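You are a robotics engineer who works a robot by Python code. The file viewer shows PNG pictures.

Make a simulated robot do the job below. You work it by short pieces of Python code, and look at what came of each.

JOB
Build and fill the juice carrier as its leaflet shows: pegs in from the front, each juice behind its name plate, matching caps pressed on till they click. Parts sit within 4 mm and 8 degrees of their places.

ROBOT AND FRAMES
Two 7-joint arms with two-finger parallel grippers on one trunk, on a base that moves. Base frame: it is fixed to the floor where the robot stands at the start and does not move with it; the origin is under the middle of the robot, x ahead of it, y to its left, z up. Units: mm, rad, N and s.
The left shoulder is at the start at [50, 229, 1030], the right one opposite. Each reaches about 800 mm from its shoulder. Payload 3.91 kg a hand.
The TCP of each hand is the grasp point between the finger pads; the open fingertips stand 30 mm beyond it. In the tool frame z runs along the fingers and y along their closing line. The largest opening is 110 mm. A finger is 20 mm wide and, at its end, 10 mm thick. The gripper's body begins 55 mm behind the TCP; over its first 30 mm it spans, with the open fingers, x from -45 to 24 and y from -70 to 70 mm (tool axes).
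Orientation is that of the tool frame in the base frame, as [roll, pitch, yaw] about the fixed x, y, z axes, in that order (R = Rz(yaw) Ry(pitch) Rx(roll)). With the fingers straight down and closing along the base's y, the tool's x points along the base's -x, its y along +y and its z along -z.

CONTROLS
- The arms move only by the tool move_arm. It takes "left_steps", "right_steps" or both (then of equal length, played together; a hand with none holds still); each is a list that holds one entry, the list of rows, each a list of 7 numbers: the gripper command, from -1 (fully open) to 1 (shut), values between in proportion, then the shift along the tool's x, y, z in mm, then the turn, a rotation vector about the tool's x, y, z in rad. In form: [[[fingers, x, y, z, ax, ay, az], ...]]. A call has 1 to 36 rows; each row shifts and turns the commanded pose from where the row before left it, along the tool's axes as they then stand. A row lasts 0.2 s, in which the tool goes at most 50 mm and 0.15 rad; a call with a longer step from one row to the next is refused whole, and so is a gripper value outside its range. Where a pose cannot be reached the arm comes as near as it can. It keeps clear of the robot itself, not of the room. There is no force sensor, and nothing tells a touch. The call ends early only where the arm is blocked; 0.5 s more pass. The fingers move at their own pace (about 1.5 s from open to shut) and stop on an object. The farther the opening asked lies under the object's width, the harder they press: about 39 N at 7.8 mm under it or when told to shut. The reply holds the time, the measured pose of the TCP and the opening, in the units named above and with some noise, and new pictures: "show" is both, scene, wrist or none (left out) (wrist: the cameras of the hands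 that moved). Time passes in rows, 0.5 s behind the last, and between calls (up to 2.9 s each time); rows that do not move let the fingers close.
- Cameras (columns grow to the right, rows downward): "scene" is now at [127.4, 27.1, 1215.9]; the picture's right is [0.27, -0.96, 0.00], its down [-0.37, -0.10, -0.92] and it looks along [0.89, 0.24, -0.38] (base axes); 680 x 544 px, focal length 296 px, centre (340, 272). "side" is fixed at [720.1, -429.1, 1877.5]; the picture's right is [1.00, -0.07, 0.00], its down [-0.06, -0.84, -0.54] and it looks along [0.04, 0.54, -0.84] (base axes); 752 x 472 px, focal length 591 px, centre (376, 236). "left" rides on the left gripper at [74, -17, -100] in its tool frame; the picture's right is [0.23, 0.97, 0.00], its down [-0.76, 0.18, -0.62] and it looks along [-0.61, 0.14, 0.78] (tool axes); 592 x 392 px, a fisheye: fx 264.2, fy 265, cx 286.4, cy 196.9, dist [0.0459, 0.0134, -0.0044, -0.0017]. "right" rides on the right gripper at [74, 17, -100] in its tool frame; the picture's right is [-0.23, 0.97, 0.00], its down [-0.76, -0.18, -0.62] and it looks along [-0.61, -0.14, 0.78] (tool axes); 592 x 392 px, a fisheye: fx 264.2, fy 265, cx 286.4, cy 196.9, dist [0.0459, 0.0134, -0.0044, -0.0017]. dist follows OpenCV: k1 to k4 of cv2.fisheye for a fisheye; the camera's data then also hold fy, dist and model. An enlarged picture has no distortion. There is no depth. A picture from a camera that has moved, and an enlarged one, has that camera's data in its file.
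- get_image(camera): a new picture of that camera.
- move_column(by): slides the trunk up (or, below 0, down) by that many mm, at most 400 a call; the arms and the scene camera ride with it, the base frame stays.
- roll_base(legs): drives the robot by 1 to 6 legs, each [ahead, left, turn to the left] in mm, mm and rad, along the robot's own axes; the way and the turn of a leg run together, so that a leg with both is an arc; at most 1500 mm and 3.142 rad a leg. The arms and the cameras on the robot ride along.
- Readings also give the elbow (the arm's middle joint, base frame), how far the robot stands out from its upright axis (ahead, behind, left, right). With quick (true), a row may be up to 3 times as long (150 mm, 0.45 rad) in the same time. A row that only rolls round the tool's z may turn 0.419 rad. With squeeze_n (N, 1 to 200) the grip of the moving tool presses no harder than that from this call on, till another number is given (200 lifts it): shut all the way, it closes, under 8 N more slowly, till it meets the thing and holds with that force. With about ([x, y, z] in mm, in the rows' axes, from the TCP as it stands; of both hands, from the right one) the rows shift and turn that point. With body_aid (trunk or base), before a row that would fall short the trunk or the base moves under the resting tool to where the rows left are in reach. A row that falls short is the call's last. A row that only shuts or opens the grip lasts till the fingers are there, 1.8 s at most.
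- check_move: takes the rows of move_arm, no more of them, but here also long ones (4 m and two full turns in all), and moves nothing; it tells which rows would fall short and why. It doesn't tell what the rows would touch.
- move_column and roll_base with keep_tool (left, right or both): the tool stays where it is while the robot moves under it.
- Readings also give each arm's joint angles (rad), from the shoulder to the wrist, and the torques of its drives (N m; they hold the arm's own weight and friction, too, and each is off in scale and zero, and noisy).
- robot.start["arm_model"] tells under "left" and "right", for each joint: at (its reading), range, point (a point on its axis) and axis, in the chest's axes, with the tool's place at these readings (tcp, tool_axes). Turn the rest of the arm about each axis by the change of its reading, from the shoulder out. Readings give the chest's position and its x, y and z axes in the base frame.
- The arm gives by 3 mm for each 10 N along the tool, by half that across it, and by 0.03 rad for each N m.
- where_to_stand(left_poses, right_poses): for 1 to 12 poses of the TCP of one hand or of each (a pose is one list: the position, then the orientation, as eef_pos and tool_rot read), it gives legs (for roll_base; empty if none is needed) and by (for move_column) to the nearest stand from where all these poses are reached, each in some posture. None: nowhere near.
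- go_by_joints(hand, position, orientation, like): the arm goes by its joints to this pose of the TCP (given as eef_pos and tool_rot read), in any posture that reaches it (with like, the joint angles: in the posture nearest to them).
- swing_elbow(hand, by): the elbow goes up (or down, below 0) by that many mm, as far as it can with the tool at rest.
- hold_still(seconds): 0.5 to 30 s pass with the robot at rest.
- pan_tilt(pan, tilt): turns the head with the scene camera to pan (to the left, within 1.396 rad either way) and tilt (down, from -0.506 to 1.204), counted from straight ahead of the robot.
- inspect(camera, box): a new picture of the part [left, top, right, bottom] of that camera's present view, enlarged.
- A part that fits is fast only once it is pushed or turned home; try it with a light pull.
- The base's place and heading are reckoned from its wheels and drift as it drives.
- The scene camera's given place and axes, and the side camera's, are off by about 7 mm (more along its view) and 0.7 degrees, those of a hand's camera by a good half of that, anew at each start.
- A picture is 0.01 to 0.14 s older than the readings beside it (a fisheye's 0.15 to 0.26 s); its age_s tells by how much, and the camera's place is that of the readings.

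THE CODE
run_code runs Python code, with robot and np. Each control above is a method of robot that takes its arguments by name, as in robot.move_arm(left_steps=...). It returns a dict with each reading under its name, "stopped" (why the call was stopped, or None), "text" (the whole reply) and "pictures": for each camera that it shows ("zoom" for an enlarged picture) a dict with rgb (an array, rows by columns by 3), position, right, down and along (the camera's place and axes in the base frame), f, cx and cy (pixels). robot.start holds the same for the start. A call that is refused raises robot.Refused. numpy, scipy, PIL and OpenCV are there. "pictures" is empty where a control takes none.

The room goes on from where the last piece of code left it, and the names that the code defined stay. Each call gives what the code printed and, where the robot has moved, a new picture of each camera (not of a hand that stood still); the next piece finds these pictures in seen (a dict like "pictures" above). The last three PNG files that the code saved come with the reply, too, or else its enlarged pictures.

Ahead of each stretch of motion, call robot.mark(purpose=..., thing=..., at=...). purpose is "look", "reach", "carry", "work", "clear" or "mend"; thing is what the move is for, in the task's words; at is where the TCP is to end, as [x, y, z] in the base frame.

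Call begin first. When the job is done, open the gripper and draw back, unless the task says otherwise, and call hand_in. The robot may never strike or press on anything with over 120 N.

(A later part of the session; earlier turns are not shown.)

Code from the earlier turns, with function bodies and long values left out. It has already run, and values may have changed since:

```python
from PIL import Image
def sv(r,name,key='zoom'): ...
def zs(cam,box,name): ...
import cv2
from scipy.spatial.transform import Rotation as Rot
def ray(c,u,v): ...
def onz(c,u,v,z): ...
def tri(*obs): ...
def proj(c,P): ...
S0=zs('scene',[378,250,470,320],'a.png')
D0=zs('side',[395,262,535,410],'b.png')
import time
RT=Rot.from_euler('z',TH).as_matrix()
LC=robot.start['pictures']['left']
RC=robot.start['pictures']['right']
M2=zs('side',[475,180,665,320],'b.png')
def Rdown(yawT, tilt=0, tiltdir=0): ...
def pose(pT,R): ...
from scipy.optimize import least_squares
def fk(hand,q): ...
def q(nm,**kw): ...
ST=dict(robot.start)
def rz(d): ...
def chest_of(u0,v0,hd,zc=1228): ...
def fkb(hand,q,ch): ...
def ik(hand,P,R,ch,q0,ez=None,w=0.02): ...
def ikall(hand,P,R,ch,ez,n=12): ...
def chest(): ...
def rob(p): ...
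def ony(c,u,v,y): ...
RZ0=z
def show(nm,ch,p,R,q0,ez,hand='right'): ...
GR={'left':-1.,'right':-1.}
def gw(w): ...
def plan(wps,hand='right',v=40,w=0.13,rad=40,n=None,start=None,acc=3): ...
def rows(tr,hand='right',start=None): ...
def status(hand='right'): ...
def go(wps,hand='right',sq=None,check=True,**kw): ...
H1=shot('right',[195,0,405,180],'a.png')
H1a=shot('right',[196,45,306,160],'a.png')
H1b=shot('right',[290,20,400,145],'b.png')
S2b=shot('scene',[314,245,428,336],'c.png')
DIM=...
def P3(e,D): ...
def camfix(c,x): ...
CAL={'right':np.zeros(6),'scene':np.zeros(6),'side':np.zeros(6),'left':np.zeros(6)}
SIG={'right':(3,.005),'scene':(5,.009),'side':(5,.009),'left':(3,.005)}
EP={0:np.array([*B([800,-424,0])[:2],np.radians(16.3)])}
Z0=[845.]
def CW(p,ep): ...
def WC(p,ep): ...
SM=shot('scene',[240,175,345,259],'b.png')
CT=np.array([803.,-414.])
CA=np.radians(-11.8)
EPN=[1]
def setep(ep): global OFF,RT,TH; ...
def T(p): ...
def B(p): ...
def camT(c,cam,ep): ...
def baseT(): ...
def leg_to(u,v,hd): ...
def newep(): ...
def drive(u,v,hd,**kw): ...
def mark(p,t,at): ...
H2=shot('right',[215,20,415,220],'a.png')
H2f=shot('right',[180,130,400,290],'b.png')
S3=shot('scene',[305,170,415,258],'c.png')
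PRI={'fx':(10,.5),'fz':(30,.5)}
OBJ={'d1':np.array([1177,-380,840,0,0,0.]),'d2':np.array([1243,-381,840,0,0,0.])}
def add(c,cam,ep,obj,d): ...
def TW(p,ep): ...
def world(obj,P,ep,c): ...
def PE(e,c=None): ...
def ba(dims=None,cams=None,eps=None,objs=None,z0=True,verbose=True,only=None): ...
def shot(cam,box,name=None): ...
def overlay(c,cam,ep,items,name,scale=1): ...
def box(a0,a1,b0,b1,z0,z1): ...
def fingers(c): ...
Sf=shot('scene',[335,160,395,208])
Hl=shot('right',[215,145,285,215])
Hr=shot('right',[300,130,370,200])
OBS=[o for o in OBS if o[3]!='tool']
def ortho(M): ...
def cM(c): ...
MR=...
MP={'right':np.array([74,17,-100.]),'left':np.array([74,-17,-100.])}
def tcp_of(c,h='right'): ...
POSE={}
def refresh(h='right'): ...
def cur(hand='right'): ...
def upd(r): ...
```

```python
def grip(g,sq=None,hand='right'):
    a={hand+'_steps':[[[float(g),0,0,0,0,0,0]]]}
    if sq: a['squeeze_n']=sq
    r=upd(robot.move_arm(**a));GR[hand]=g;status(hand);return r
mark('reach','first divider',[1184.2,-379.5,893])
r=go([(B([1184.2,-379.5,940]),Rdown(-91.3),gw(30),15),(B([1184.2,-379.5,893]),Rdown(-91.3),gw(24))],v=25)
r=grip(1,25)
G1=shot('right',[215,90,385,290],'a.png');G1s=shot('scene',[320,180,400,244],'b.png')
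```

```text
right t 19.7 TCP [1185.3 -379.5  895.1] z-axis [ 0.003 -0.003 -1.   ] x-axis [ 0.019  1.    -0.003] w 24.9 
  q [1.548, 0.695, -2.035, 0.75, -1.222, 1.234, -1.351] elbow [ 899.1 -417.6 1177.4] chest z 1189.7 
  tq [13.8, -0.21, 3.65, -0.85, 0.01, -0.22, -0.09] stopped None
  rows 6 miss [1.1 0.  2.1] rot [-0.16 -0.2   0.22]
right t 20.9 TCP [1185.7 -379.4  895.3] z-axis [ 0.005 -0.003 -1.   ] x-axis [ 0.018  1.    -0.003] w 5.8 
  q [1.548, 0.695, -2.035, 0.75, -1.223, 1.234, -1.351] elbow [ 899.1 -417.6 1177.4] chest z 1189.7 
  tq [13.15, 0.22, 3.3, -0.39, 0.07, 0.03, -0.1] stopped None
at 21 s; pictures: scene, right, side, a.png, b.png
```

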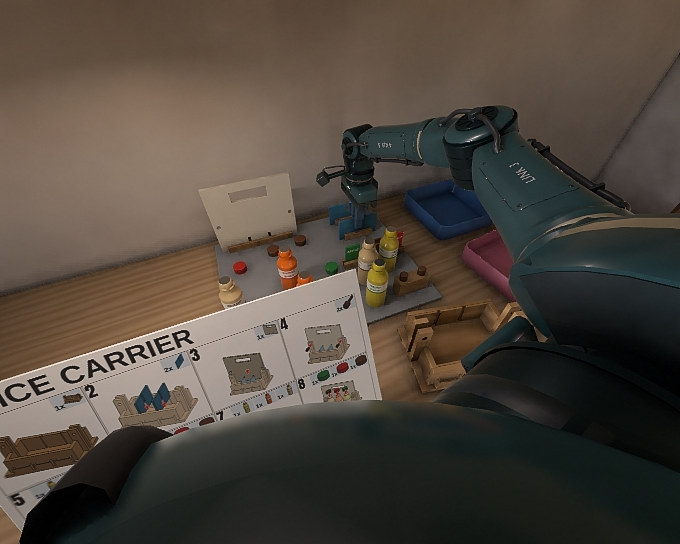

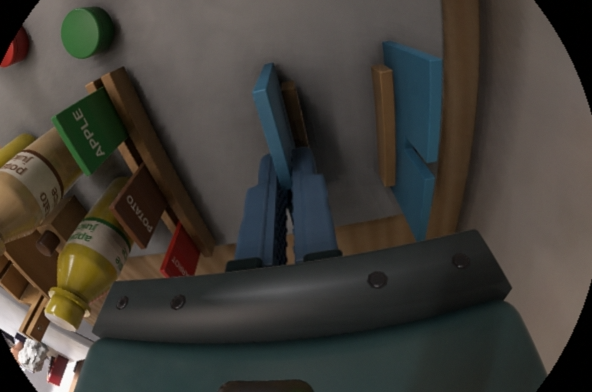

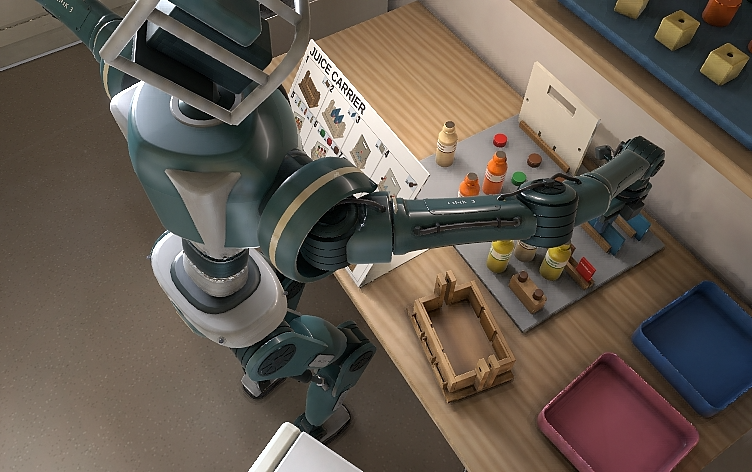

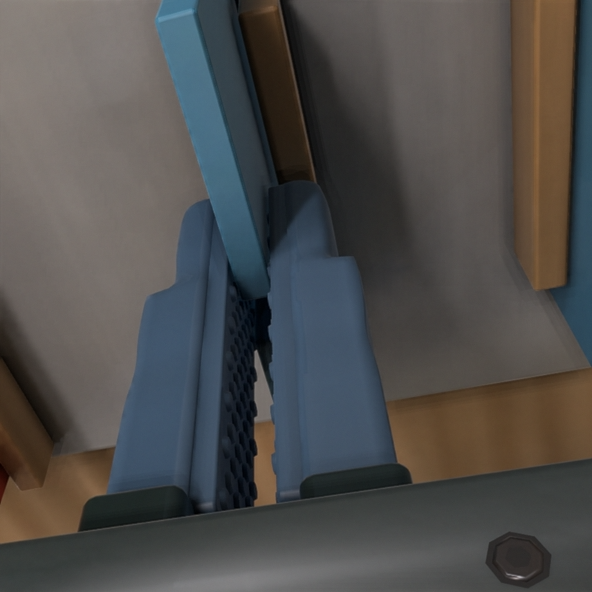

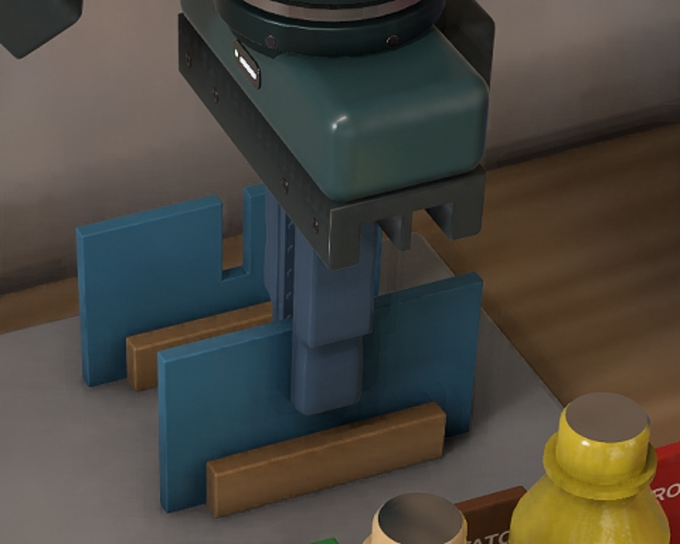

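```python
G1b=shot('right',[225,45,325,145]);G1c=shot('right',[40,0,480,260])
def CTp(a,b,z):
    """carrier axes -> table axes, z absolute"""
    return np.r_[CT+Rot.from_euler('z',CA).as_matrix()[:2,:2]@[a,b],z]
def pre_drive(pT,R,stand):
    """pose to take now so that it is (pT,R) once the base is at stand"""
    (u0,v0),h0=baseT();u1,v1,h1=stand;Rd=rz(h0-h1)
    p=Rd@(np.array(pT,float)-[u1,v1,0])+[u0,v0,0];return B(p),RT@Rd@RT.T@R
PSI=np.degrees(CA)
CST=(478,-74,0)
Pn,Rn=pre_drive(CTp(0,-25.8,1035),Rdown(PSI),CST);print(T(Pn))
mark('carry','first divider',CTp(0,-25.8,893))
P,R=cur()
r=go([(P+[0,0,45],R,None,20,25),(B([1160,-380,1045]),Rdown(-80),None,60),(Pn,Rn,None)])
r=drive(*CST);status()
```

```text
[ 909.4 -364.3 1035. ]
right t 24.9 TCP [ 909.9 -363.7 1035.7] z-axis [ 0.001  0.004 -1.   ] x-axis [-1.     0.009 -0.001] w 5.8 
  q [2.147, 1.55, -2.011, 2.234, -1.477, 1.665, -2.244] elbow [ 703.1 -582.7 1194.7] chest z 1189.3 
  tq [3.16, -5.16, 5.01, 0.4, 0.04, -0.07, -0.09] stopped None
  rows 18 miss [0.5 0.5 0.7] rot [ 0.23 -0.05 -0.15]
base (array([478.6, -71.1]), np.float64(0.02)) ep 3 None
right t 26.4 TCP [ 798.8 -437.3 1036.5] z-axis [ 0.001  0.003 -1.   ] x-axis [-0.978  0.206 -0.   ] w 5.8 
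  q [2.145, 1.548, -2.011, 2.234, -1.475, 1.665, -2.241] elbow [ 551.7 -615.  1196.8] chest z 1188.1 
  tq [3.58, -4.84, 5.25, 0.97, -0.04, -0.15, -0.15] stopped None
at 26 s; pictures: scene, right, left, side, 110_zoom.png, 111_zoom.png
```

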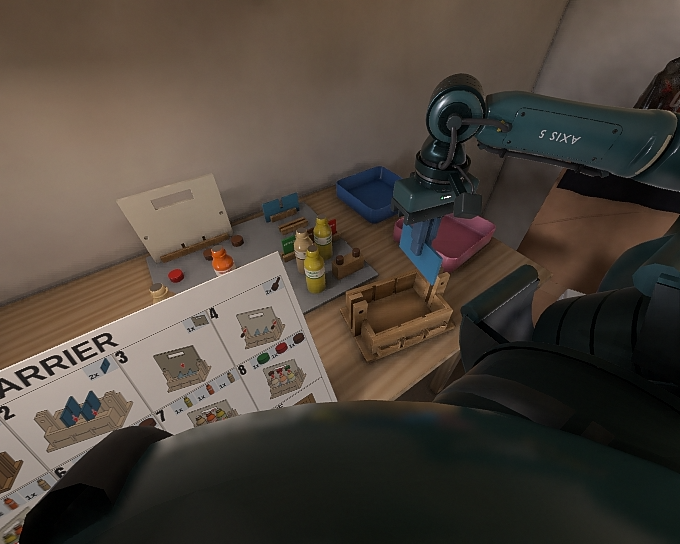

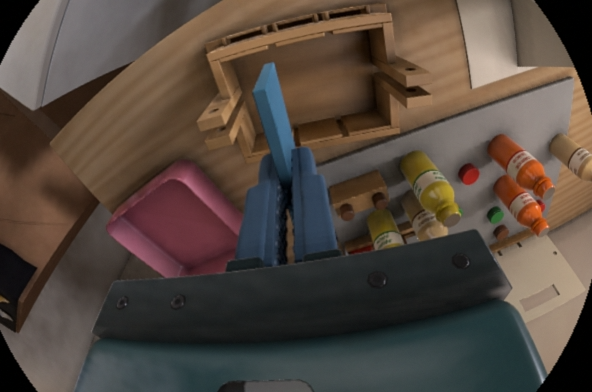

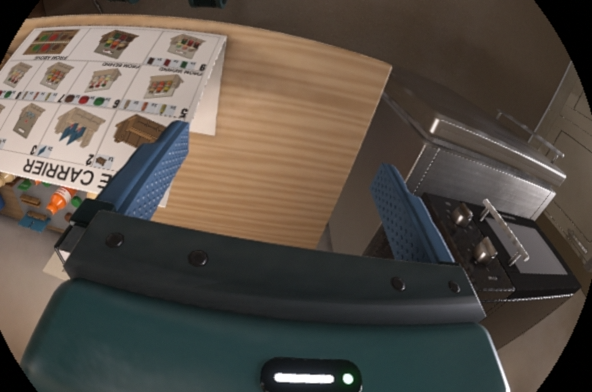

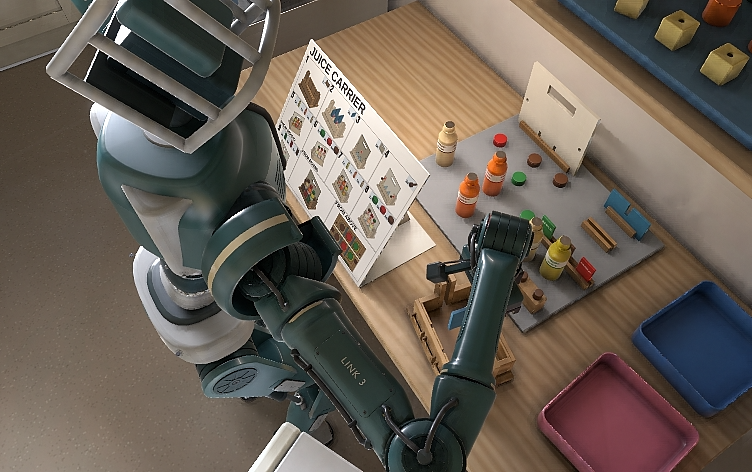

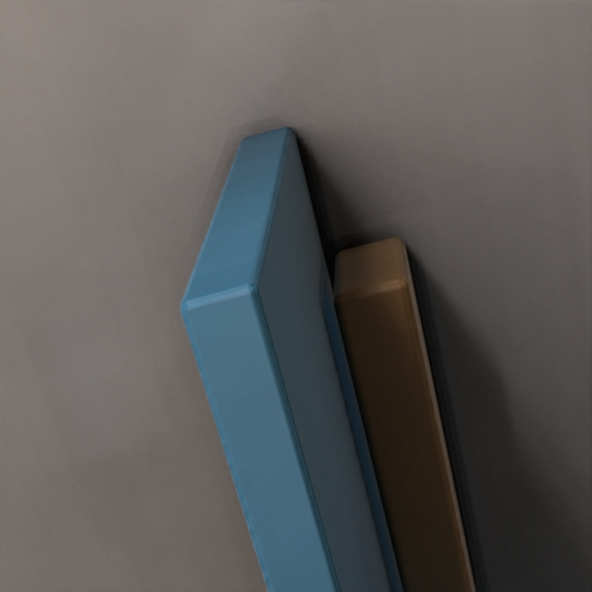

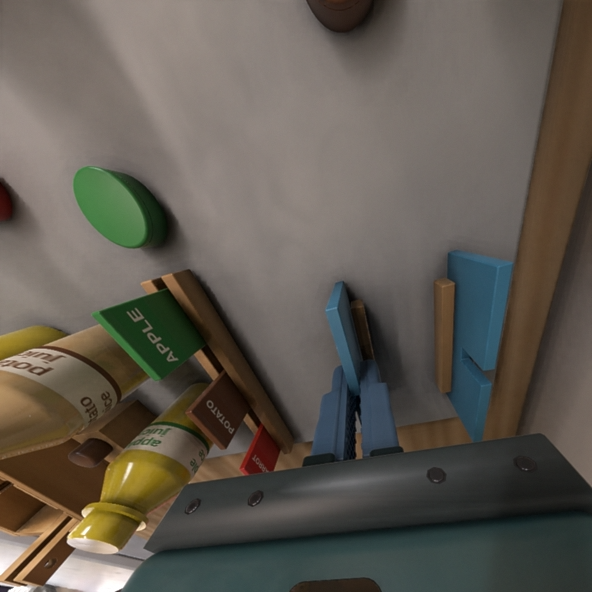

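```python
from scipy.ndimage import map_coordinates,gaussian_filter
DIM['dt']=2.9
def cboxes():
    d=type('D',(),DIM);L=[(-d.Df,d.Db,-d.Wb,d.Wb,-8,0),(-d.Af,-d.Afi,-d.Wo,d.Wo,0,d.Hw),(d.Abi,d.Ab,-d.Wo,d.Wo,0,d.Hw)]
    for s_ in (1,-1):
        b0,b1=sorted([s_*d.Wi,s_*d.Wo]);p0,p1=sorted([s_*d.Wp0,s_*d.Wp1])
        L+=[(-d.Afi,-d.sp,b0,b1,0,d.Hw),(d.sp,d.Abi,b0,b1,0,d.Hw),(-d.sp,-d.s,p0,p1,0,d.Hp),(d.s,d.sp,p0,p1,0,d.Hp)]
        a0,a1=sorted([s_*d.Al,s_*d.Abi])
        L+=[(a0,a1,-d.Wi,-d.bs-d.ws,0,d.Hw),(a0,a1,-d.bs+d.ws,d.bs-d.ws,0,d.Hw),(a0,a1,d.bs+d.ws,d.Wi,0,d.Hw)]
    return L
def dboxes():
    d=type('D',(),DIM);return [(-d.dt,d.dt,-d.dL,-d.dn,0,d.dH),(-d.dt,d.dt,d.dn,d.dL,0,d.dH),(-d.dt,d.dt,-d.dn,d.dn,0,d.dd)]
def gboxes(c):
    w=c['w']/2;return [(-11,11,w,w+11,8,31),(-11,11,-w-11,-w,8,31),(-12,12,w,w+17,-60,10),(-12,12,-w-17,-w,-60,10),(-46,26,-72,72,-130,-53),(55,95,-5,40,-135,-103) if c['cam']!='right' else (0,0,0,0,-200,-200),(-45,45,-45,45,-240,-130)]
HELD={}   # name -> (position, rotvec) in the tool frame
def frame(obj,c):
    ep=c['ep']
    if obj=='C': return Rot.from_euler('z',EP[ep][2]).as_matrix(),np.r_[EP[ep][:2],Z0[0]]
    if obj=='tool': return c['tcp'][1],c['tcp'][0]
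    if obj in HELD:
        h=HELD[obj];return c['tcp'][1]@Rot.from_rotvec(h[3:]).as_matrix(),c['tcp'][0]+c['tcp'][1]@h[:3]
    o=OBJ[obj];return Rot.from_euler('z',EP[ep][2]-CA).as_matrix()@Rot.from_rotvec(o[3:]).as_matrix(),TW(o[:3],ep)
def world(obj,P,ep,c):
    R,t=frame(obj,dict(c,ep=ep));return np.asarray(P)@R.T+t
def hit(o,P,bx,sh=.35):
    lo=np.array(bx[0::2],float)+sh;hi=np.array(bx[1::2],float)-sh;d=P-o;d=np.where(np.abs(d)<1e-9,1e-9,d)
    t0=(lo-o)/d;t1=(hi-o)/d;tn=np.minimum(t0,t1).max(1);tf=np.maximum(t0,t1).min(1)
    return (tn<tf)&(tf>0)&(tn<1)&(hi>lo).all()
def samples(boxes,step=2.5,extra=()):
    P=[];D=[]
    for bx in boxes:
        for a,b in box(*bx):
            L=np.linalg.norm(b-a);n=max(1,int((L-2)/step));
            for t in (np.arange(n)+.5)/n: P.append(a+(b-a)*((1+t*(L-2))/L if L>2.5 else .5));D.append((b-a)/L)
    for p,d in extra: P.append(p);D.append(d)
    return np.array(P),np.array(D)
def circle(c,r,ax,n=24):
    e=np.eye(3);u,v=e[(ax+1)%3],e[(ax+2)%3];return [(np.array(c,float)+r*(np.cos(t)*u+np.sin(t)*v),-np.sin(t)*u+np.cos(t)*v) for t in np.arange(n)*2*np.pi/n]
def visible(c,obj,P,scene):
    cc=camfix(c,CAL[c['cam']]);W=world(obj,P,c['ep'],c);uv=proj(cc,W);h,w=c['rgb'].shape[:2]
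    ok=(uv[:,0]>8)&(uv[:,0]<w-8)&(uv[:,1]>8)&(uv[:,1]<h-8)&((W-cc['position'])@cc['along']>5)
    for ob,bxs in list(scene.items())+[('tool',gboxes(c))]:
        R,t=frame(ob,c);o=(cc['position']-t)@R;Q=(W-t)@R
        for bx in bxs: ok&=~hit(o,Q,bx,.35 if ob==obj else -.6)
    return ok
def grads(c,s):
    k=('g',s)
    if k not in c:
        im=np.log(c['rgb'].astype(np.float32)+25);c[k]=[(gaussian_filter(im[...,i],s,order=(0,1)),gaussian_filter(im[...,i],s,order=(1,0))) for i in range(3)]
    return c[k]
def edgefit(shots,scene,targets,free,ranges=(5,3,1.5,1,1),verbose=True,extra={}):
    """free: list of (getter,setter,sigma); ranges in mm"""
    x0=np.concatenate([np.atleast_1d(g()) for g,s,sg in free]);sig=np.concatenate([np.atleast_1d(sg) for g,s,sg in free]).astype(float)
    def setx(x):
        i=0
        for g,s,sg in free: n=len(np.atleast_1d(sg));s(x[i:i+n].copy());i+=n
    x=x0.copy()
    for rg in ranges:
        M=[]
        for c in shots:
            for obj in targets:
                P,D=samples(scene[obj],extra=extra.get(obj,()));ok=visible(c,obj,P,scene);P,D=P[ok],D[ok]
                if len(P)<4: continue
                cc=camfix(c,CAL[c['cam']]);W=world(obj,P,c['ep'],c);uv=proj(cc,W);t=proj(cc,world(obj,P+.3*D,c['ep'],c))-uv
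                t/=np.linalg.norm(t,axis=1)[:,None]+1e-9;n=np.c_[-t[:,1],t[:,0]];k=cc['f']/((W-cc['position'])@cc['along']);km=np.median(k)
                S=np.linspace(-1,1,41)[None,:]*np.maximum(rg*k,2.5)[:,None];X=uv[:,0,None]+S*n[:,0,None];Y=uv[:,1,None]+S*n[:,1,None];g=0
                for gx,gy in grads(c,1.2 if km<6 else 2.0):
                    g=g+sum(map_coordinates(gx,[Y+q*t[:,1,None],X+q*t[:,0,None]],order=1)*n[:,0,None]+map_coordinates(gy,[Y+q*t[:,1,None],X+q*t[:,0,None]],order=1)*n[:,1,None] for q in (-3,0,3))**2
                g=np.sqrt(g)/3;pk=np.zeros_like(g,bool);pk[:,1:-1]=(g[:,1:-1]>=g[:,:-2])&(g[:,1:-1]>=g[:,2:])
                sc=np.minimum(g,.08)*pk*np.exp(-.5*(np.linspace(-1,1,41)/.7)**2);j=sc.argmax(1);i=np.arange(len(j));good=(g[i,j]>.012)&pk[i,j]
                tg=uv+S[i,j][:,None]*n;M.append((c,obj,P[good],tg[good],n[good],k[good],np.minimum(g[i,j][good]/.05,1)))
        def f(x,det=False):
            setx(x);r=[]
            for c,obj,P,tg,n,k,wt in M:
                e=((proj(camfix(c,CAL[c['cam']]),world(obj,P,c['ep'],c))-tg)*n).sum(1)
                r.append(e/k if det else np.sqrt(wt)*e/np.hypot(.8,max(.25,rg/5)*k))
            return r if det else np.concatenate(r+[3*(x-x0)/sig])
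        x=least_squares(f,x,loss='cauchy',x_scale=sig,max_nfev=15).x;setx(x)
    if verbose:
        for m,e in zip(M,f(x,True)): print('  ',m[0]['cam'],m[1],len(e),'median |e| mm',round(float(np.median(np.abs(e))),2))
    setep(EPN[0]);return x-x0
def fEP(ep,s=(8,8,.02)): return (lambda:EP[ep],lambda v:EP.__setitem__(ep,v),s)
def fZ(s=2): return (lambda:Z0[0],lambda v:Z0.__setitem__(0,float(v[0])),[s])
def fCAL(k,s=(2,2,3,.004,.004,.004)): return (lambda:CAL[k],lambda v:CAL.__setitem__(k,v),s)
def fH(k,s):
    def st(v): HELD[k]=v
    return (lambda:HELD[k],st,s)
def fO(k,s=(5,5,2,.01,.01,.05)): return (lambda:OBJ[k],lambda v:OBJ.__setitem__(k,v),s)
def draw(c,scene,name,extra={},scale=1):
    im=c['rgb'].copy();cc=camfix(c,CAL[c['cam']])
    if scale!=1: im=cv2.resize(im,None,fx=scale,fy=scale,interpolation=cv2.INTER_CUBIC)
    for obj,col in zip(scene,[(0,255,0),(255,255,0),(255,0,255),(0,255,255),(255,255,255),(255,0,0)]*3):
        P,D=samples(scene[obj],1.5,extra.get(obj,()));ok=visible(c,obj,P,scene)
        for u,v in (proj(cc,world(obj,P[ok],c['ep'],c))+.5)*scale-.5 if ok.any() else []: cv2.circle(im,(int(u*16),int(v*16)),12,col,-1,cv2.LINE_AA,4)
    Image.fromarray(im).save(name)
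def aim(cam,PT,half,name=None):
    """enlarge round the table-axes point PT, half = half width in mm"""
    c=robot.get_image(camera=cam)['pictures'][cam];cc=camfix(c,CAL[cam]);W=B(PT);u,v=proj(cc,W)[0];d=np.linalg.norm(W-cc['position'])
    H,Wd=c['rgb'].shape[:2];hx=half*c['f']/d
    if cam in('scene','side'): hx*=d/((W-cc['position'])@cc['along']);hy=hx*H/Wd
    else: hy=hx
    return shot(cam,[max(u-hx,0),max(v-hy,0),min(u+hx,Wd),min(v+hy,H)],name)
def held_from(obj,c):
    R,t=frame(obj,c);Rt,Pt=c['tcp'][1],c['tcp'][0];return np.r_[Rt.T@(t-Pt),Rot.from_matrix(Rt.T@R).as_rotvec()]
HELD['hd']=held_from('d1',G1);HELD['hd'][1]=0;print(HELD['hd'])
A1=shot('right',[190,0,440,200]);A2=shot('scene',[325,200,500,365])
sc={'C':cboxes(),'hd':dboxes()}
draw(A1,sc,'c.png')
print(edgefit([A1,A2],sc,['C'],[fEP(3)]))
print(edgefit([A1,A2,G1b],sc,['hd'],[fH('hd',(2,.5,2,.01,.02,.01))],ranges=(2,1.5,1,1)),HELD['hd'])
draw(A1,sc,'a.png');draw(A2,sc,'b.png')
```

```text
[ 0.042  0.    62.801 -2.211 -2.221 -0.004]
   right C 1532 median |e| mm 0.46
   scene C 1643 median |e| mm 0.44
[-0.595  0.662  0.001]
   right hd 109 median |e| mm 0.25
   scene hd 141 median |e| mm 0.22
   right hd 99 median |e| mm 0.19
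[-1.656 -0.038  3.268 -0.02   0.004  0.011] [-1.614 -0.038 66.069 -2.231 -2.217  0.007]
at 26 s; pictures: c.png, a.png, b.png
```

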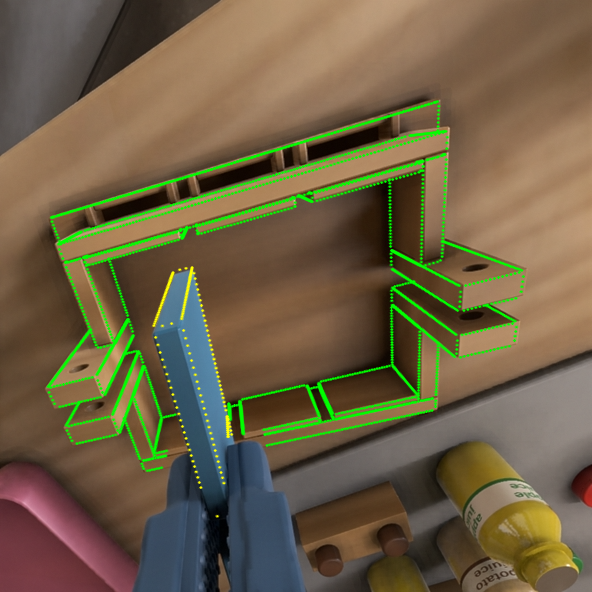

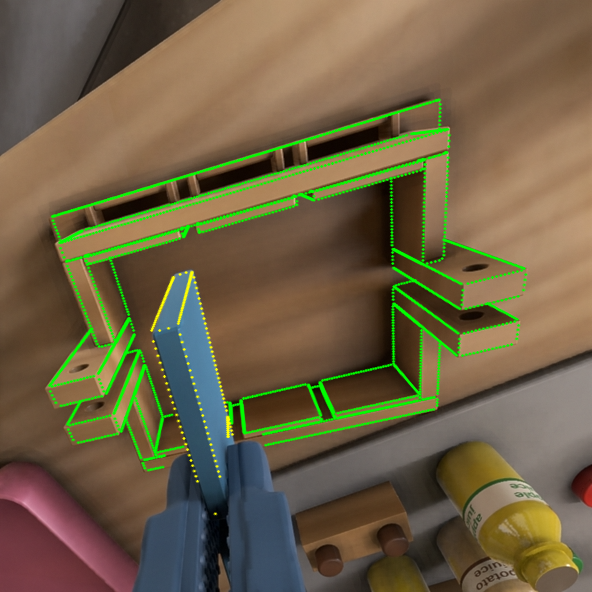

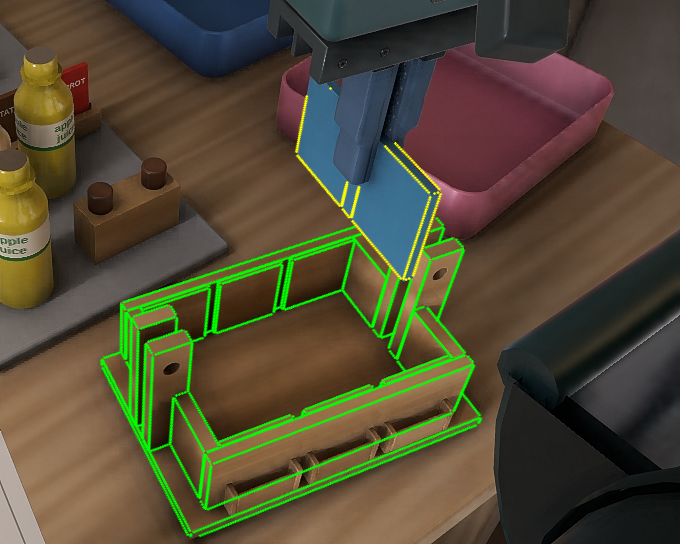

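```python
def place_pose(obj,pC,RC):
    """TCP pose that puts the held thing at pC (carrier axes, z from the carrier's floor), RC"""
    ep=EPN[0];Rw=Rot.from_euler('z',EP[ep][2]).as_matrix();h=HELD[obj]
    R=Rw@RC@Rot.from_rotvec(h[3:]).as_matrix().T;return CW(np.array(pC,float),ep)-R@h[:3],R
def inC(obj,c=None):
    c=c or dict(ep=EPN[0],tcp=cur());R,t=frame(obj,c);Rw=Rot.from_euler('z',EP[c['ep']][2]).as_matrix()
    return WC(t,c['ep']),Rw.T@R
def relC(obj,RC=np.eye(3),c=None):
    p,R=inC(obj,c);print(obj,'in carrier',np.round(p,2),'rot deg',np.round(np.degrees(Rot.from_matrix(R@RC.T).as_rotvec()),2));return p,R
RD=rz(90);relC('hd',RD)
P,R=place_pose('hd',[0,-25.8,62],RD)
r=go([(P,R,None)],v=25)
A3=shot('right',[170,0,490,240]);A4=shot('scene',[345,250,475,354]);A5=shot('right',[215,10,335,130])
print(edgefit([A3,A4,A5],sc,['C'],[fEP(3)],ranges=(2,1,1)))
relC('hd',RD)
draw(A3,sc,'a.png');draw(A4,sc,'b.png');Image.fromarray(A5['rgb']).save('c.png')
```

```text
hd in carrier [  2.64 -24.36 139.25] rot deg [0.51 0.02 0.2 ]
right t 28.0 TCP [ 794.5 -438.   957. ] z-axis [ 0.003 -0.006 -1.   ] x-axis [-0.978  0.209 -0.004] w 5.8 
  q [1.96, 1.55, -2.115, 2.25, -1.667, 1.445, -2.227] elbow [ 554.5 -615.1 1188.2] chest z 1188.1 
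  tq [3.06, -4.11, 4.7, 1.29, 0.06, -0.15, -0.14] stopped None
  rows 6 miss [-1.7  0.5 -2.2] rot [ 0.01 -0.19  0.1 ]
   right C 1369 median |e| mm 0.5
   scene C 1378 median |e| mm 0.33
   right C 332 median |e| mm 0.2
[ 0.534 -0.403 -0.001]
hd in carrier [ -1.97 -25.05  59.76] rot deg [ 0.05 -0.19  0.16]
at 28 s; pictures: scene, right, side, a.png, b.png, c.png
```

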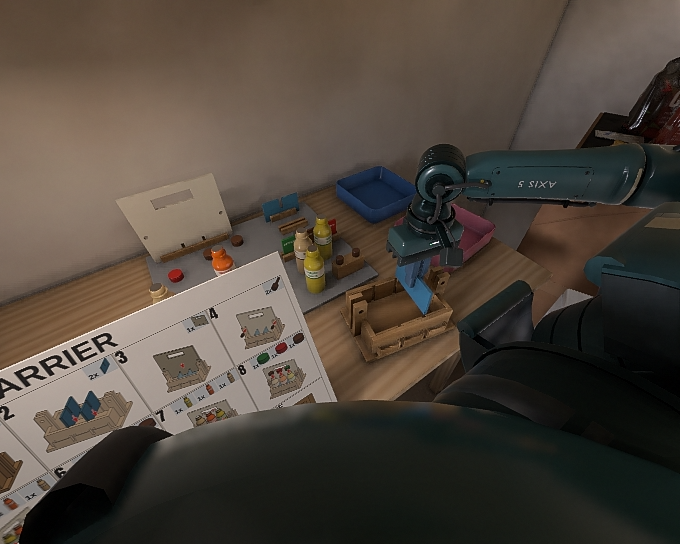

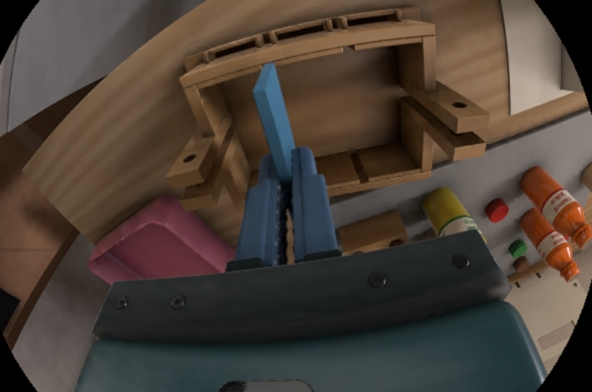

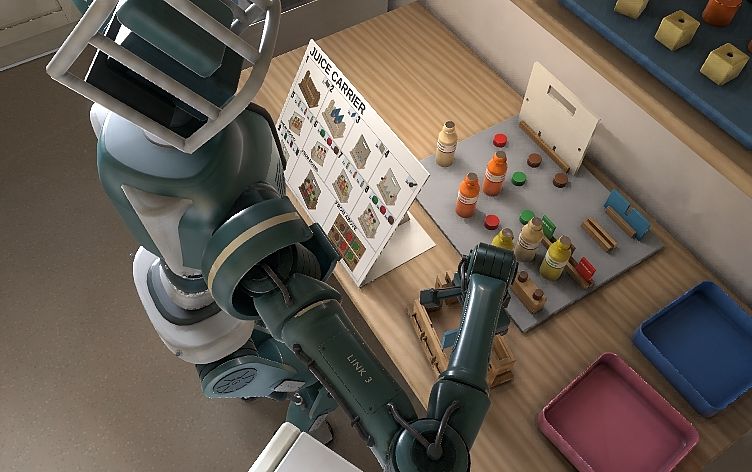

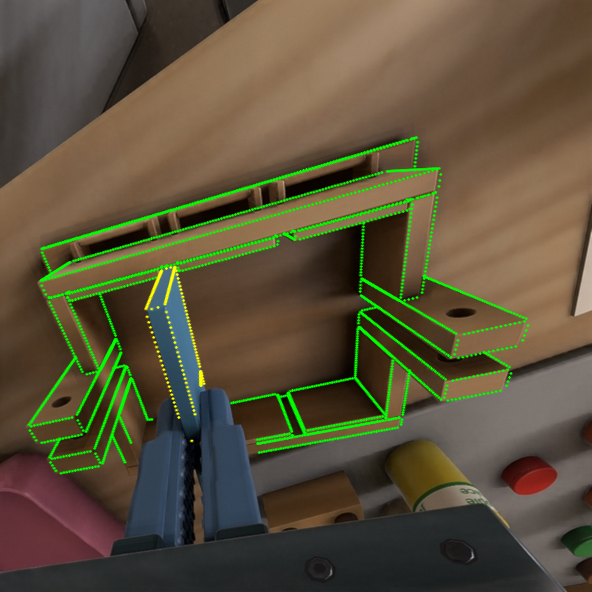

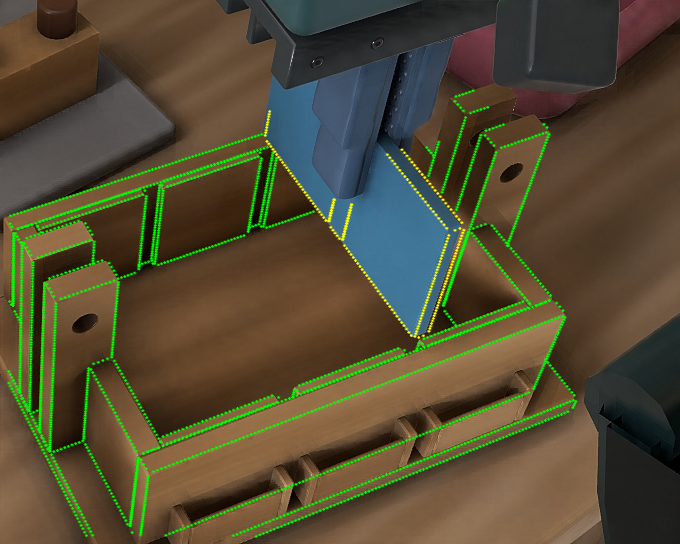

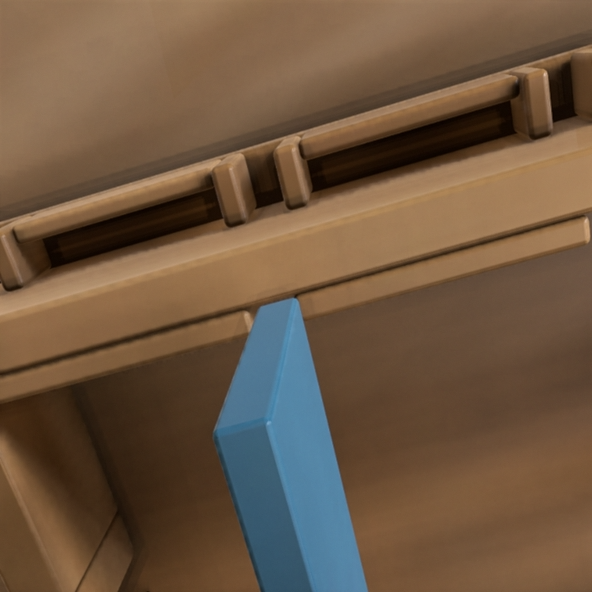

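```python
def wsamples(boxes,step=2.5):
    I=[];Wt=[];D=[]
    for i,bx in enumerate(boxes):
        sz=np.array(bx[1::2])-np.array(bx[0::2])
        for ax in range(3):
            L=sz[ax];n=max(1,int((L-2)/step))
            for p in (0,1):
                for q_ in (0,1):
                    for t in (np.arange(n)+.5)/n:
                        w=np.zeros(3);w[ax]=(1+t*(L-2))/L if L>2.5 else .5;w[(ax+1)%3]=p;w[(ax+2)%3]=q_;I.append(i);Wt.append(w);D.append(np.eye(3)[ax])
    return np.array(I),np.array(Wt),np.array(D)
def wpts(boxes,I,Wt):
    b=np.array(boxes,float)[I];return b[:,0::2]*(1-Wt)+b[:,1::2]*Wt
def inner(boxes,P,D):
    """drop edges that lie flat inside a joint of two boxes"""
    b=np.array(boxes,float);cnt=np.zeros(len(P),int)
    for k,(s1,s2) in enumerate([(1,1),(1,-1),(-1,1),(-1,-1)]):
        Q=P+.3*(s1*np.roll(D,1,1)+s2*np.roll(D,2,1));cnt+=((Q[:,None]>b[None,:,0::2])&(Q[:,None]<b[None,:,1::2])).all(2).any(1)
    return (cnt==1)|(cnt==3)
def match(c,obj,P,D,rg):
    cc=camfix(c,CAL[c['cam']]);W=world(obj,P,c['ep'],c);uv=proj(cc,W);t=proj(cc,world(obj,P+.3*D,c['ep'],c))-uv
    t/=np.linalg.norm(t,axis=1)[:,None]+1e-9;n=np.c_[-t[:,1],t[:,0]];k=cc['f']/((W-cc['position'])@cc['along']);km=np.median(k)
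    S=np.linspace(-1,1,41)[None,:]*np.maximum(rg*k,2.5)[:,None];X=uv[:,0,None]+S*n[:,0,None];Y=uv[:,1,None]+S*n[:,1,None];g=0
    for gx,gy in grads(c,1.2 if km<6 else 2.0):
        g=g+sum(map_coordinates(gx,[Y+q*t[:,1,None],X+q*t[:,0,None]],order=1)*n[:,0,None]+map_coordinates(gy,[Y+q*t[:,1,None],X+q*t[:,0,None]],order=1)*n[:,1,None] for q in (-3,0,3))**2
    g=np.sqrt(g)/3;pk=np.zeros_like(g,bool);pk[:,1:-1]=(g[:,1:-1]>=g[:,:-2])&(g[:,1:-1]>=g[:,2:])
    sc_=np.minimum(g,.08)*pk*np.exp(-.5*(np.linspace(-1,1,41)/.7)**2);j=sc_.argmax(1);i=np.arange(len(j));good=(g[i,j]>.012)&pk[i,j]
    return good,uv+S[i,j][:,None]*n,n,k,np.minimum(g[i,j]/.05,1)
PIX=-0.0
def edgefit(shots,scene,targets,free,ranges=(5,3,1.5,1,1),verbose=True,extra={},step=2.5,pts=()):
    x0=np.concatenate([np.atleast_1d(g()) for g,s,sg in free]).astype(float);sig=np.concatenate([np.atleast_1d(sg) for g,s,sg in free]).astype(float)
    def setx(x):
        i=0
        for g,s,sg in free: n=len(np.atleast_1d(sg));s(x[i:i+n].copy());i+=n
    def bx(v): return v() if callable(v) else v
    x=x0.copy()
    for rg in ranges:
        M=[]
        for c in shots:
            scn={k:bx(v) for k,v in c.get('scene',scene).items()}
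            for obj in targets:
                if obj not in scn: continue
                I,Wt,D=wsamples(scn[obj],step);P=wpts(scn[obj],I,Wt);ok=inner(scn[obj],P,D);ok&=visible(c,obj,P,scn)
                if ok.sum()<4: continue
                I,Wt,D,P=I[ok],Wt[ok],D[ok],P[ok];g,tg,n,k,wt=match(c,obj,P,D,rg)
                M.append((c,obj,c.get('scene',scene)[obj],I[g],Wt[g],tg[g],n[g],k[g],wt[g]))
        def f(x,det=False):
            setx(x);r=[];cache={}
            for c,obj,fb,I,Wt,tg,n,k,wt in M:
                if id(fb) not in cache: cache[id(fb)]=bx(fb)
                e=((proj(camfix(c,CAL[c['cam']]),world(obj,wpts(cache[id(fb)],I,Wt),c['ep'],c))-tg)*n).sum(1)
                r.append(e/k if det else np.sqrt(wt)*e/np.hypot(.8,max(.25,rg/5)*k))
            if det: return r
            for c,cam,ep,obj,e,uv in pts:
                for rep in range(6): r.append((proj(camfix(c,CAL[cam]),world(obj,np.array([PE(e,c)],float),ep,c))[0]-uv)/3)
            return np.concatenate(r+[3*(x-x0)/sig/np.sqrt(10)]*10)
        x=least_squares(f,x,loss='cauchy',x_scale=sig,max_nfev=10).x;setx(x)
    if verbose: print('  ',[(m[0]['cam'],m[0]['ep'],m[1],len(e),round(float(np.median(np.abs(e))),2)) for m,e in zip(M,f(x,True))])
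    setep(EPN[0]);return x-x0
def fD(keys,s=1.5):
    def st(v):
        for k,a in zip(keys,v): DIM[k]=float(a)
    return (lambda:np.array([DIM[k] for k in keys]),st,[s]*len(keys))
far=(np.array([0,0,5000.]),np.eye(3))
for z,cam,ep,w,tc in [(H1,'right',1,109.9,None),(H1a,'right',1,109.9,None),(H1b,'right',1,109.9,None),(S2b,'scene',1,109.9,tcp_of(H1)),(SM,'scene',1,109.9,tcp_of(H1)),(S0,'scene',0,110,far),(D0,'side',0,110,far),(M2,'side',0,110,far),(H2,'right',2,36.4,None),(S3,'scene',2,36.4,None),(RZ0,'right',1,109.9,None)]:
    z.update(cam=cam,ep=ep,w=w)
    if tc: z['tcp']=tc
for z in (H1,H1a,H1b,S2b,S0,D0,RZ0): z['scene']={'C':cboxes}
for z in (H2,S3,SM,M2): z['scene']={'d1':dboxes,'d2':dboxes}
sc={'C':cboxes,'hd':dboxes}
for z in (G1b,G1s): z['scene']={'hd':dboxes}
ALL=[H1,H1a,H1b,S2b,S0,D0,RZ0,H2,S3,SM,M2,G1b,G1s,A1,A2,A3,A4,A5]
TP=[o for o in OBS if o[3]=='tool']
t=time.time()
edgefit(ALL,sc,['C','d1','d2','hd'],[fEP(0),fEP(1),fEP(2),fEP(3),fZ(4),fCAL('right'),fCAL('scene',(4,4,8,.006,.006,.006)),fCAL('side',(4,4,8,.006,.006,.006)),fO('d1',(5,5,4,.01,.01,.05)),fO('d2',(5,5,4,.01,.01,.05)),fH('hd',(2,.3,3,.01,.02,.01)),fD([k for k in DIM if k[0]!='f'])],ranges=(1.5,1.2,1,1),step=4,pts=TP)
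print(time.time()-t);print({k:round(v,2) for k,v in DIM.items()});print({k:(v[:3],np.degrees(v[3:])) for k,v in CAL.items()});print(EP,Z0,OBJ,HELD);relC('hd',RD)
```

```text
[('right', 1, 'C', 905, 0.21), ('right', 1, 'C', 471, 0.16), ('right', 1, 'C', 503, 0.2), ('scene', 1, 'C', 889, 0.16), ('scene', 0, 'C', 786, 0.24), ('side', 0, 'C', 897, 0.21), ('right', 1, 'C', 930, 0.5), ('right', 2, 'd1', 134, 0.14), ('right', 2, 'd2', 123, 0.16), ('scene', 2, 'd1', 134, 0.21), ('scene', 2, 'd2', 100, 0.17), ('scene', 1, 'd1', 130, 0.19), ('scene', 1, 'd2', 115, 0.16), ('side', 0, 'd1', 128, 0.15), ('side', 0, 'd2', 131, 0.22), ('right', 2, 'hd', 53, 0.1), ('scene', 2, 'hd', 86, 0.24), ('right', 3, 'C', 840, 0.38), ('right', 3, 'hd', 61, 0.18), ('scene', 3, 'C', 840, 0.22), ('scene', 3, 'hd', 68, 0.43), ('right', 3, 'C', 752, 0.28), ('right', 3, 'hd', 60, 0.21), ('scene', 3, 'C', 726, 0.15), ('scene', 3, 'hd', 74, 0.09), ('right', 3, 'C', 187, 0.14), ('right', 3, 'hd', 48, 0.2)]
34.09506368637085
{'Wb': 98.87, 'Df': 71.41, 'Db': 61.24, 'Wo': 85.84, 'Wi': 76.91, 'Af': 61.95, 'Afi': 54.81, 'Ab': 61.76, 'Abi': 53.74, 'Hw': 49.96, 'Wp0': 76.56, 'Wp1': 100.21, 's': 4.71, 'sp': 14.41, 'Hp': 96.09, 'bh': 87.88, 'zh': 77.84, 'bs': 26.11, 'ws': 3.62, 'Al': 50.6, 'Hl': 50.47, 'dL': 53.04, 'dt': 2.82, 'dH': 59.49, 'dn': 4.81, 'dd': 29.67, 'fx': np.float64(9.37), 'fz': np.float64(29.96), 'fo': np.float64(1.03)}
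{'right': (array([-0.345, -3.934,  0.725]), array([ 0.09 , -0.304, -0.142])), 'scene': (array([  5.718,   5.533, -18.853]), array([-0.562, -0.625,  0.429])), 'side': (array([ 1.724, -1.153, -3.797]), array([ 0.052, -0.268, -0.272])), 'left': (array([-0.,  0., -0.]), array([ 0., -0., -0.]))}
{0: array([910.427,   4.384,   0.288]), 1: array([910.527,  -0.315,   0.269]), 2: array([909.946,   0.133,   0.264]), 3: array([911.09 ,   0.653,   0.267])} [830.1557096325693] {'d1': array([1185.509, -380.108,  832.529,   -0.   ,   -0.001,   -0.021]), 'd2': array([1255.3  , -381.325,  832.814,    0.002,   -0.006,   -0.017])} {'hd': array([-1.217,  0.055, 64.406, -2.224, -2.223,  0.009])}
hd in carrier [ -2.46 -24.19  62.43] rot deg [ 0.03 -0.11 -0.48]
at 28 s; pictures: none, as the robot has not moved
```

```python
def local(shots,held,sH=(1,.3,1.5,.005,.01,.005),scene=None,ranges=(1.5,1,1),keep=True,others=()):
    s0=CAL['scene'].copy();z0=Z0[0]
    fr=[fEP(EPN[0],(3,3,.01)),fZ(1),fCAL('scene',(1,1,1,.002,.002,.002))]+([fH(held,sH)] if held else [])
    d=edgefit(shots,scene or sc,['C']+([held] if held else [])+list(others),fr,ranges=ranges);print('  change',np.round(d,3));return d
def draw(c,scene,name,extra={},scale=1,step=1.5):
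    im=c['rgb'].copy();cc=camfix(c,CAL[c['cam']]);scene={k:(v() if callable(v) else v) for k,v in scene.items()}
    if scale!=1: im=cv2.resize(im,None,fx=scale,fy=scale,interpolation=cv2.INTER_CUBIC)
    for obj,col in zip(scene,[(0,255,0),(255,255,0),(255,0,255),(0,255,255),(255,255,255),(255,0,0)]*5):
        I,Wt,D=wsamples(scene[obj],step);P=wpts(scene[obj],I,Wt);P=P[inner(scene[obj],P,D)]
        if obj in extra: P=np.r_[P,[p for p,d in extra[obj]]]
        ok=visible(c,obj,P,scene)
        for u,v in (proj(cc,world(obj,P[ok],c['ep'],c))+.5)*scale-.5 if ok.any() else []: cv2.circle(im,(int(u*16),int(v*16)),12,col,-1,cv2.LINE_AA,4)
    Image.fromarray(im).save(name)
A6=aim('scene',CTp(0,-26,890),62);A7=shot('right',[290,100,490,220])
local([A3,A4,A5,A6,A7],'hd');relC('hd',RD);print(HELD['hd'],Z0)
draw(A5,sc,'a.png');draw(A6,sc,'b.png');draw(A7,sc,'c.png')
```

```text
[('right', 3, 'C', 1402, 0.19), ('right', 3, 'hd', 98, 0.16), ('scene', 3, 'C', 1244, 0.11), ('scene', 3, 'hd', 120, 0.1), ('right', 3, 'C', 334, 0.15), ('right', 3, 'hd', 75, 0.15), ('scene', 3, 'C', 305, 0.15), ('scene', 3, 'hd', 120, 0.1), ('right', 3, 'C', 567, 0.2)]
  change [ 0.189 -0.353 -0.    -0.071 -0.309 -0.169  0.576 -0.     0.001 -0.     0.387  0.273 -1.156 -0.001  0.002  0.   ]
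hd in carrier [ -2.93 -23.52  63.65] rot deg [ 0.02 -0.07 -0.39]
[-0.829  0.328 63.25  -2.225 -2.221  0.009] [830.085035072464]
at 28 s; pictures: a.png, b.png, c.png
```

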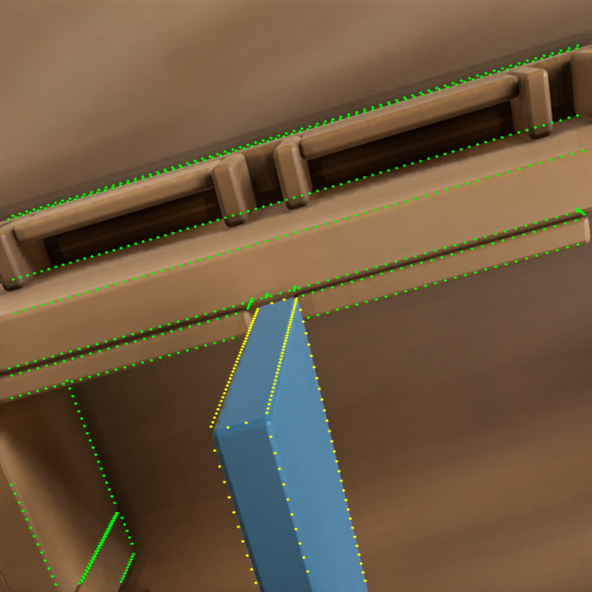

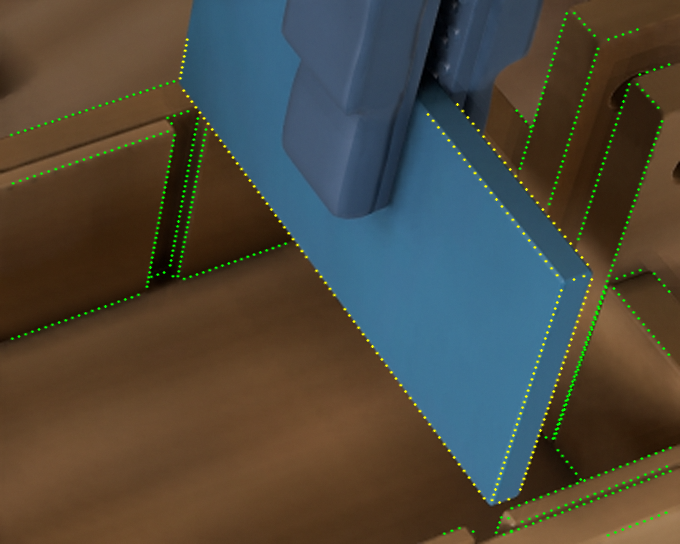

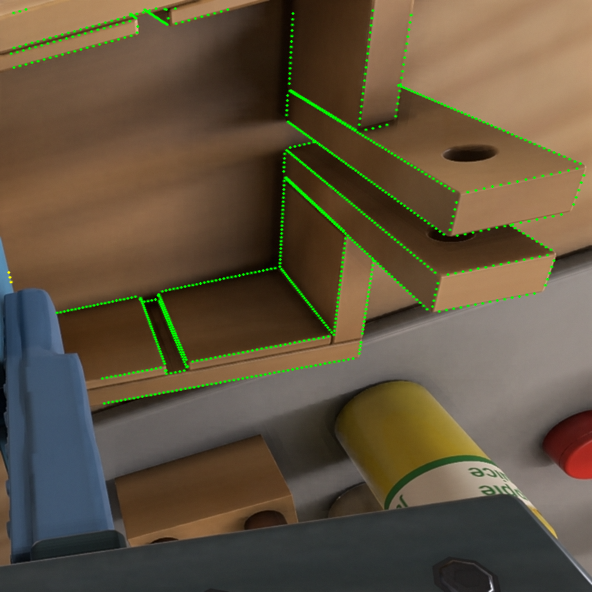

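```python
DIM.update(Afi=54.2,Abi=53.9);HELD['hd'][1]=0.15
P,R=place_pose('hd',[0,-26.1,54],RD)
r=go([(P,R,None)],v=6,n=3);relC('hd',RD)
A3=shot('right',[150,0,510,250]);A4=shot('scene',[345,250,475,354]);A5=shot('right',[215,10,335,130]);A6=aim('scene',CTp(0,-26,890),62)
local([A3,A4,A5,A6],'hd',sH=(.5,.1,.5,.003,.005,.003));relC('hd',RD)
Image.fromarray(A5['rgb']).save('a.png');Image.fromarray(A6['rgb']).save('b.png')
```

```text
right t 28.8 TCP [ 797.2 -438.3  948.6] z-axis [ 0.001 -0.003 -1.   ] x-axis [-0.978  0.21  -0.001] w 5.8 
  q [1.937, 1.545, -2.128, 2.231, -1.684, 1.417, -2.238] elbow [ 556.6 -615.  1184. ] chest z 1188.1 
  tq [3.48, -3.21, 4.84, 2.13, -0.04, -0.16, -0.14] stopped None
  rows 3 miss [0.5 0.8 1.3] rot [ 0.15  0.05 -0.24]
hd in carrier [  0.2  -25.05  55.31] rot deg [ 0.14  0.08 -0.24]
   [('right', 3, 'C', 1398, 0.25), ('right', 3, 'hd', 98, 0.19), ('scene', 3, 'C', 1239, 0.15), ('scene', 3, 'hd', 120, 0.12), ('right', 3, 'C', 321, 0.17), ('right', 3, 'hd', 76, 0.14), ('scene', 3, 'C', 304, 0.15), ('scene', 3, 'hd', 120, 0.13)]
  change [-0.007  1.363  0.003 -0.255 -0.415  0.328 -0.07  -0.    -0.002 -0.001 -0.128  0.026  1.782 -0.    -0.     0.   ]
hd in carrier [ -0.09 -26.34  53.79] rot deg [ 0.16  0.08 -0.41]
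at 29 s; pictures: scene, right, side, a.png, b.png
```

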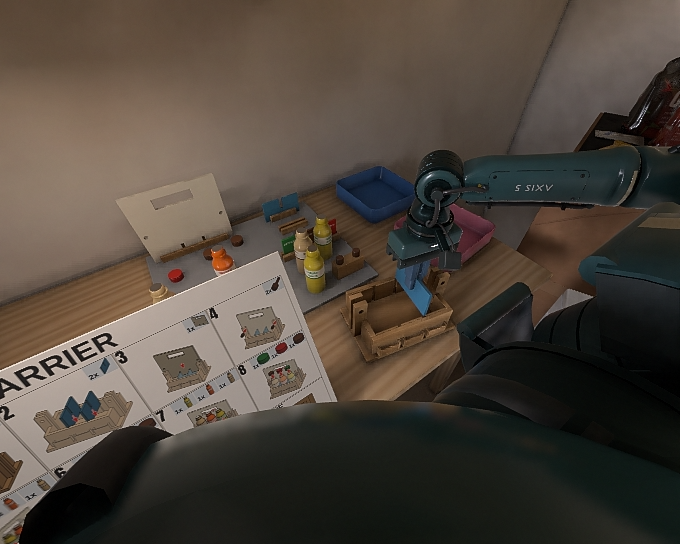

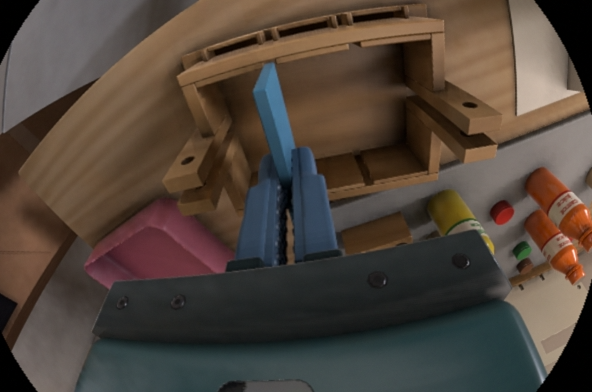

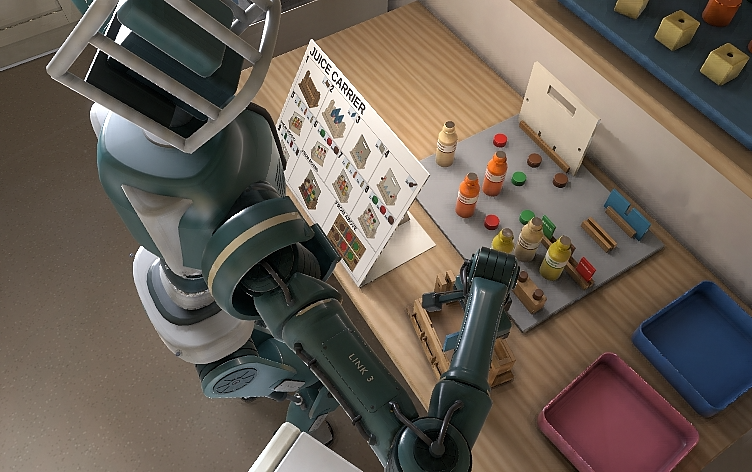

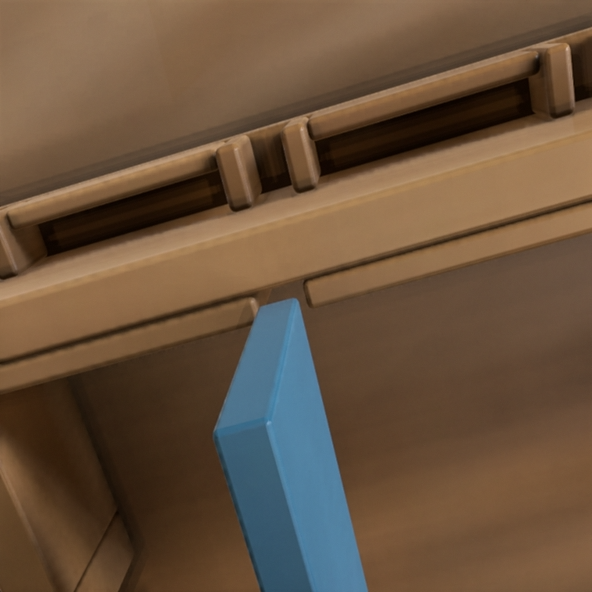

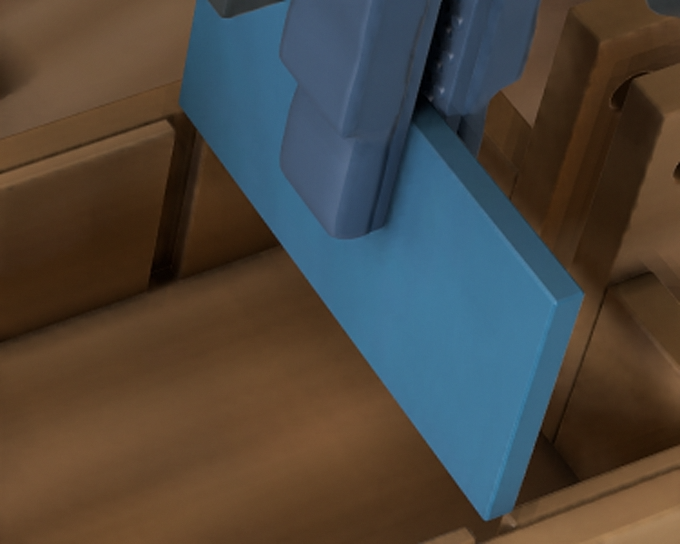

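```python
def pixC(c,u,v,z=None,a=None,b=None):
    cc=camfix(c,CAL[c['cam']]);o,d=ray(cc,u,v);o2=WC(o,c['ep']);d2=WC(o+d,c['ep'])-o2
    i,val=(2,z) if z is not None else (0,a) if a is not None else (1,b);return np.round(o2+d2*(val-o2[i])/d2[i],2)
A8=shot('right',[250,45,294,89],'a.png')
print([pixC(A5,*p,z=50) for p in [(250,297),(310,280),(100,338),(500,228)]])
print([pixC(A5,*p,z=53.8) for p in [(261,306),(297,297)]])
print([pixC(A5,*p,z=50) for p in [(257,305),(305,292)]])
draw(A8,sc,'b.png',step=.7)
A9=aim('scene',CTp(50,-26,882),28);draw(A9,sc,'c.png',step=1)
```

```text
[array([-53.84, -30.19,  50.  ]), array([-53.88, -21.1 ,  50.  ]), array([-53.91, -53.62,  50.  ]), array([-53.79,   6.52,  50.  ])]
[array([-52.91, -28.49,  53.8 ]), array([-52.8 , -23.16,  53.8 ])]
[array([-52.59, -29.5 ,  50.  ]), array([-52.57, -22.21,  50.  ])]
at 29 s; pictures: a.png, b.png, c.png
```

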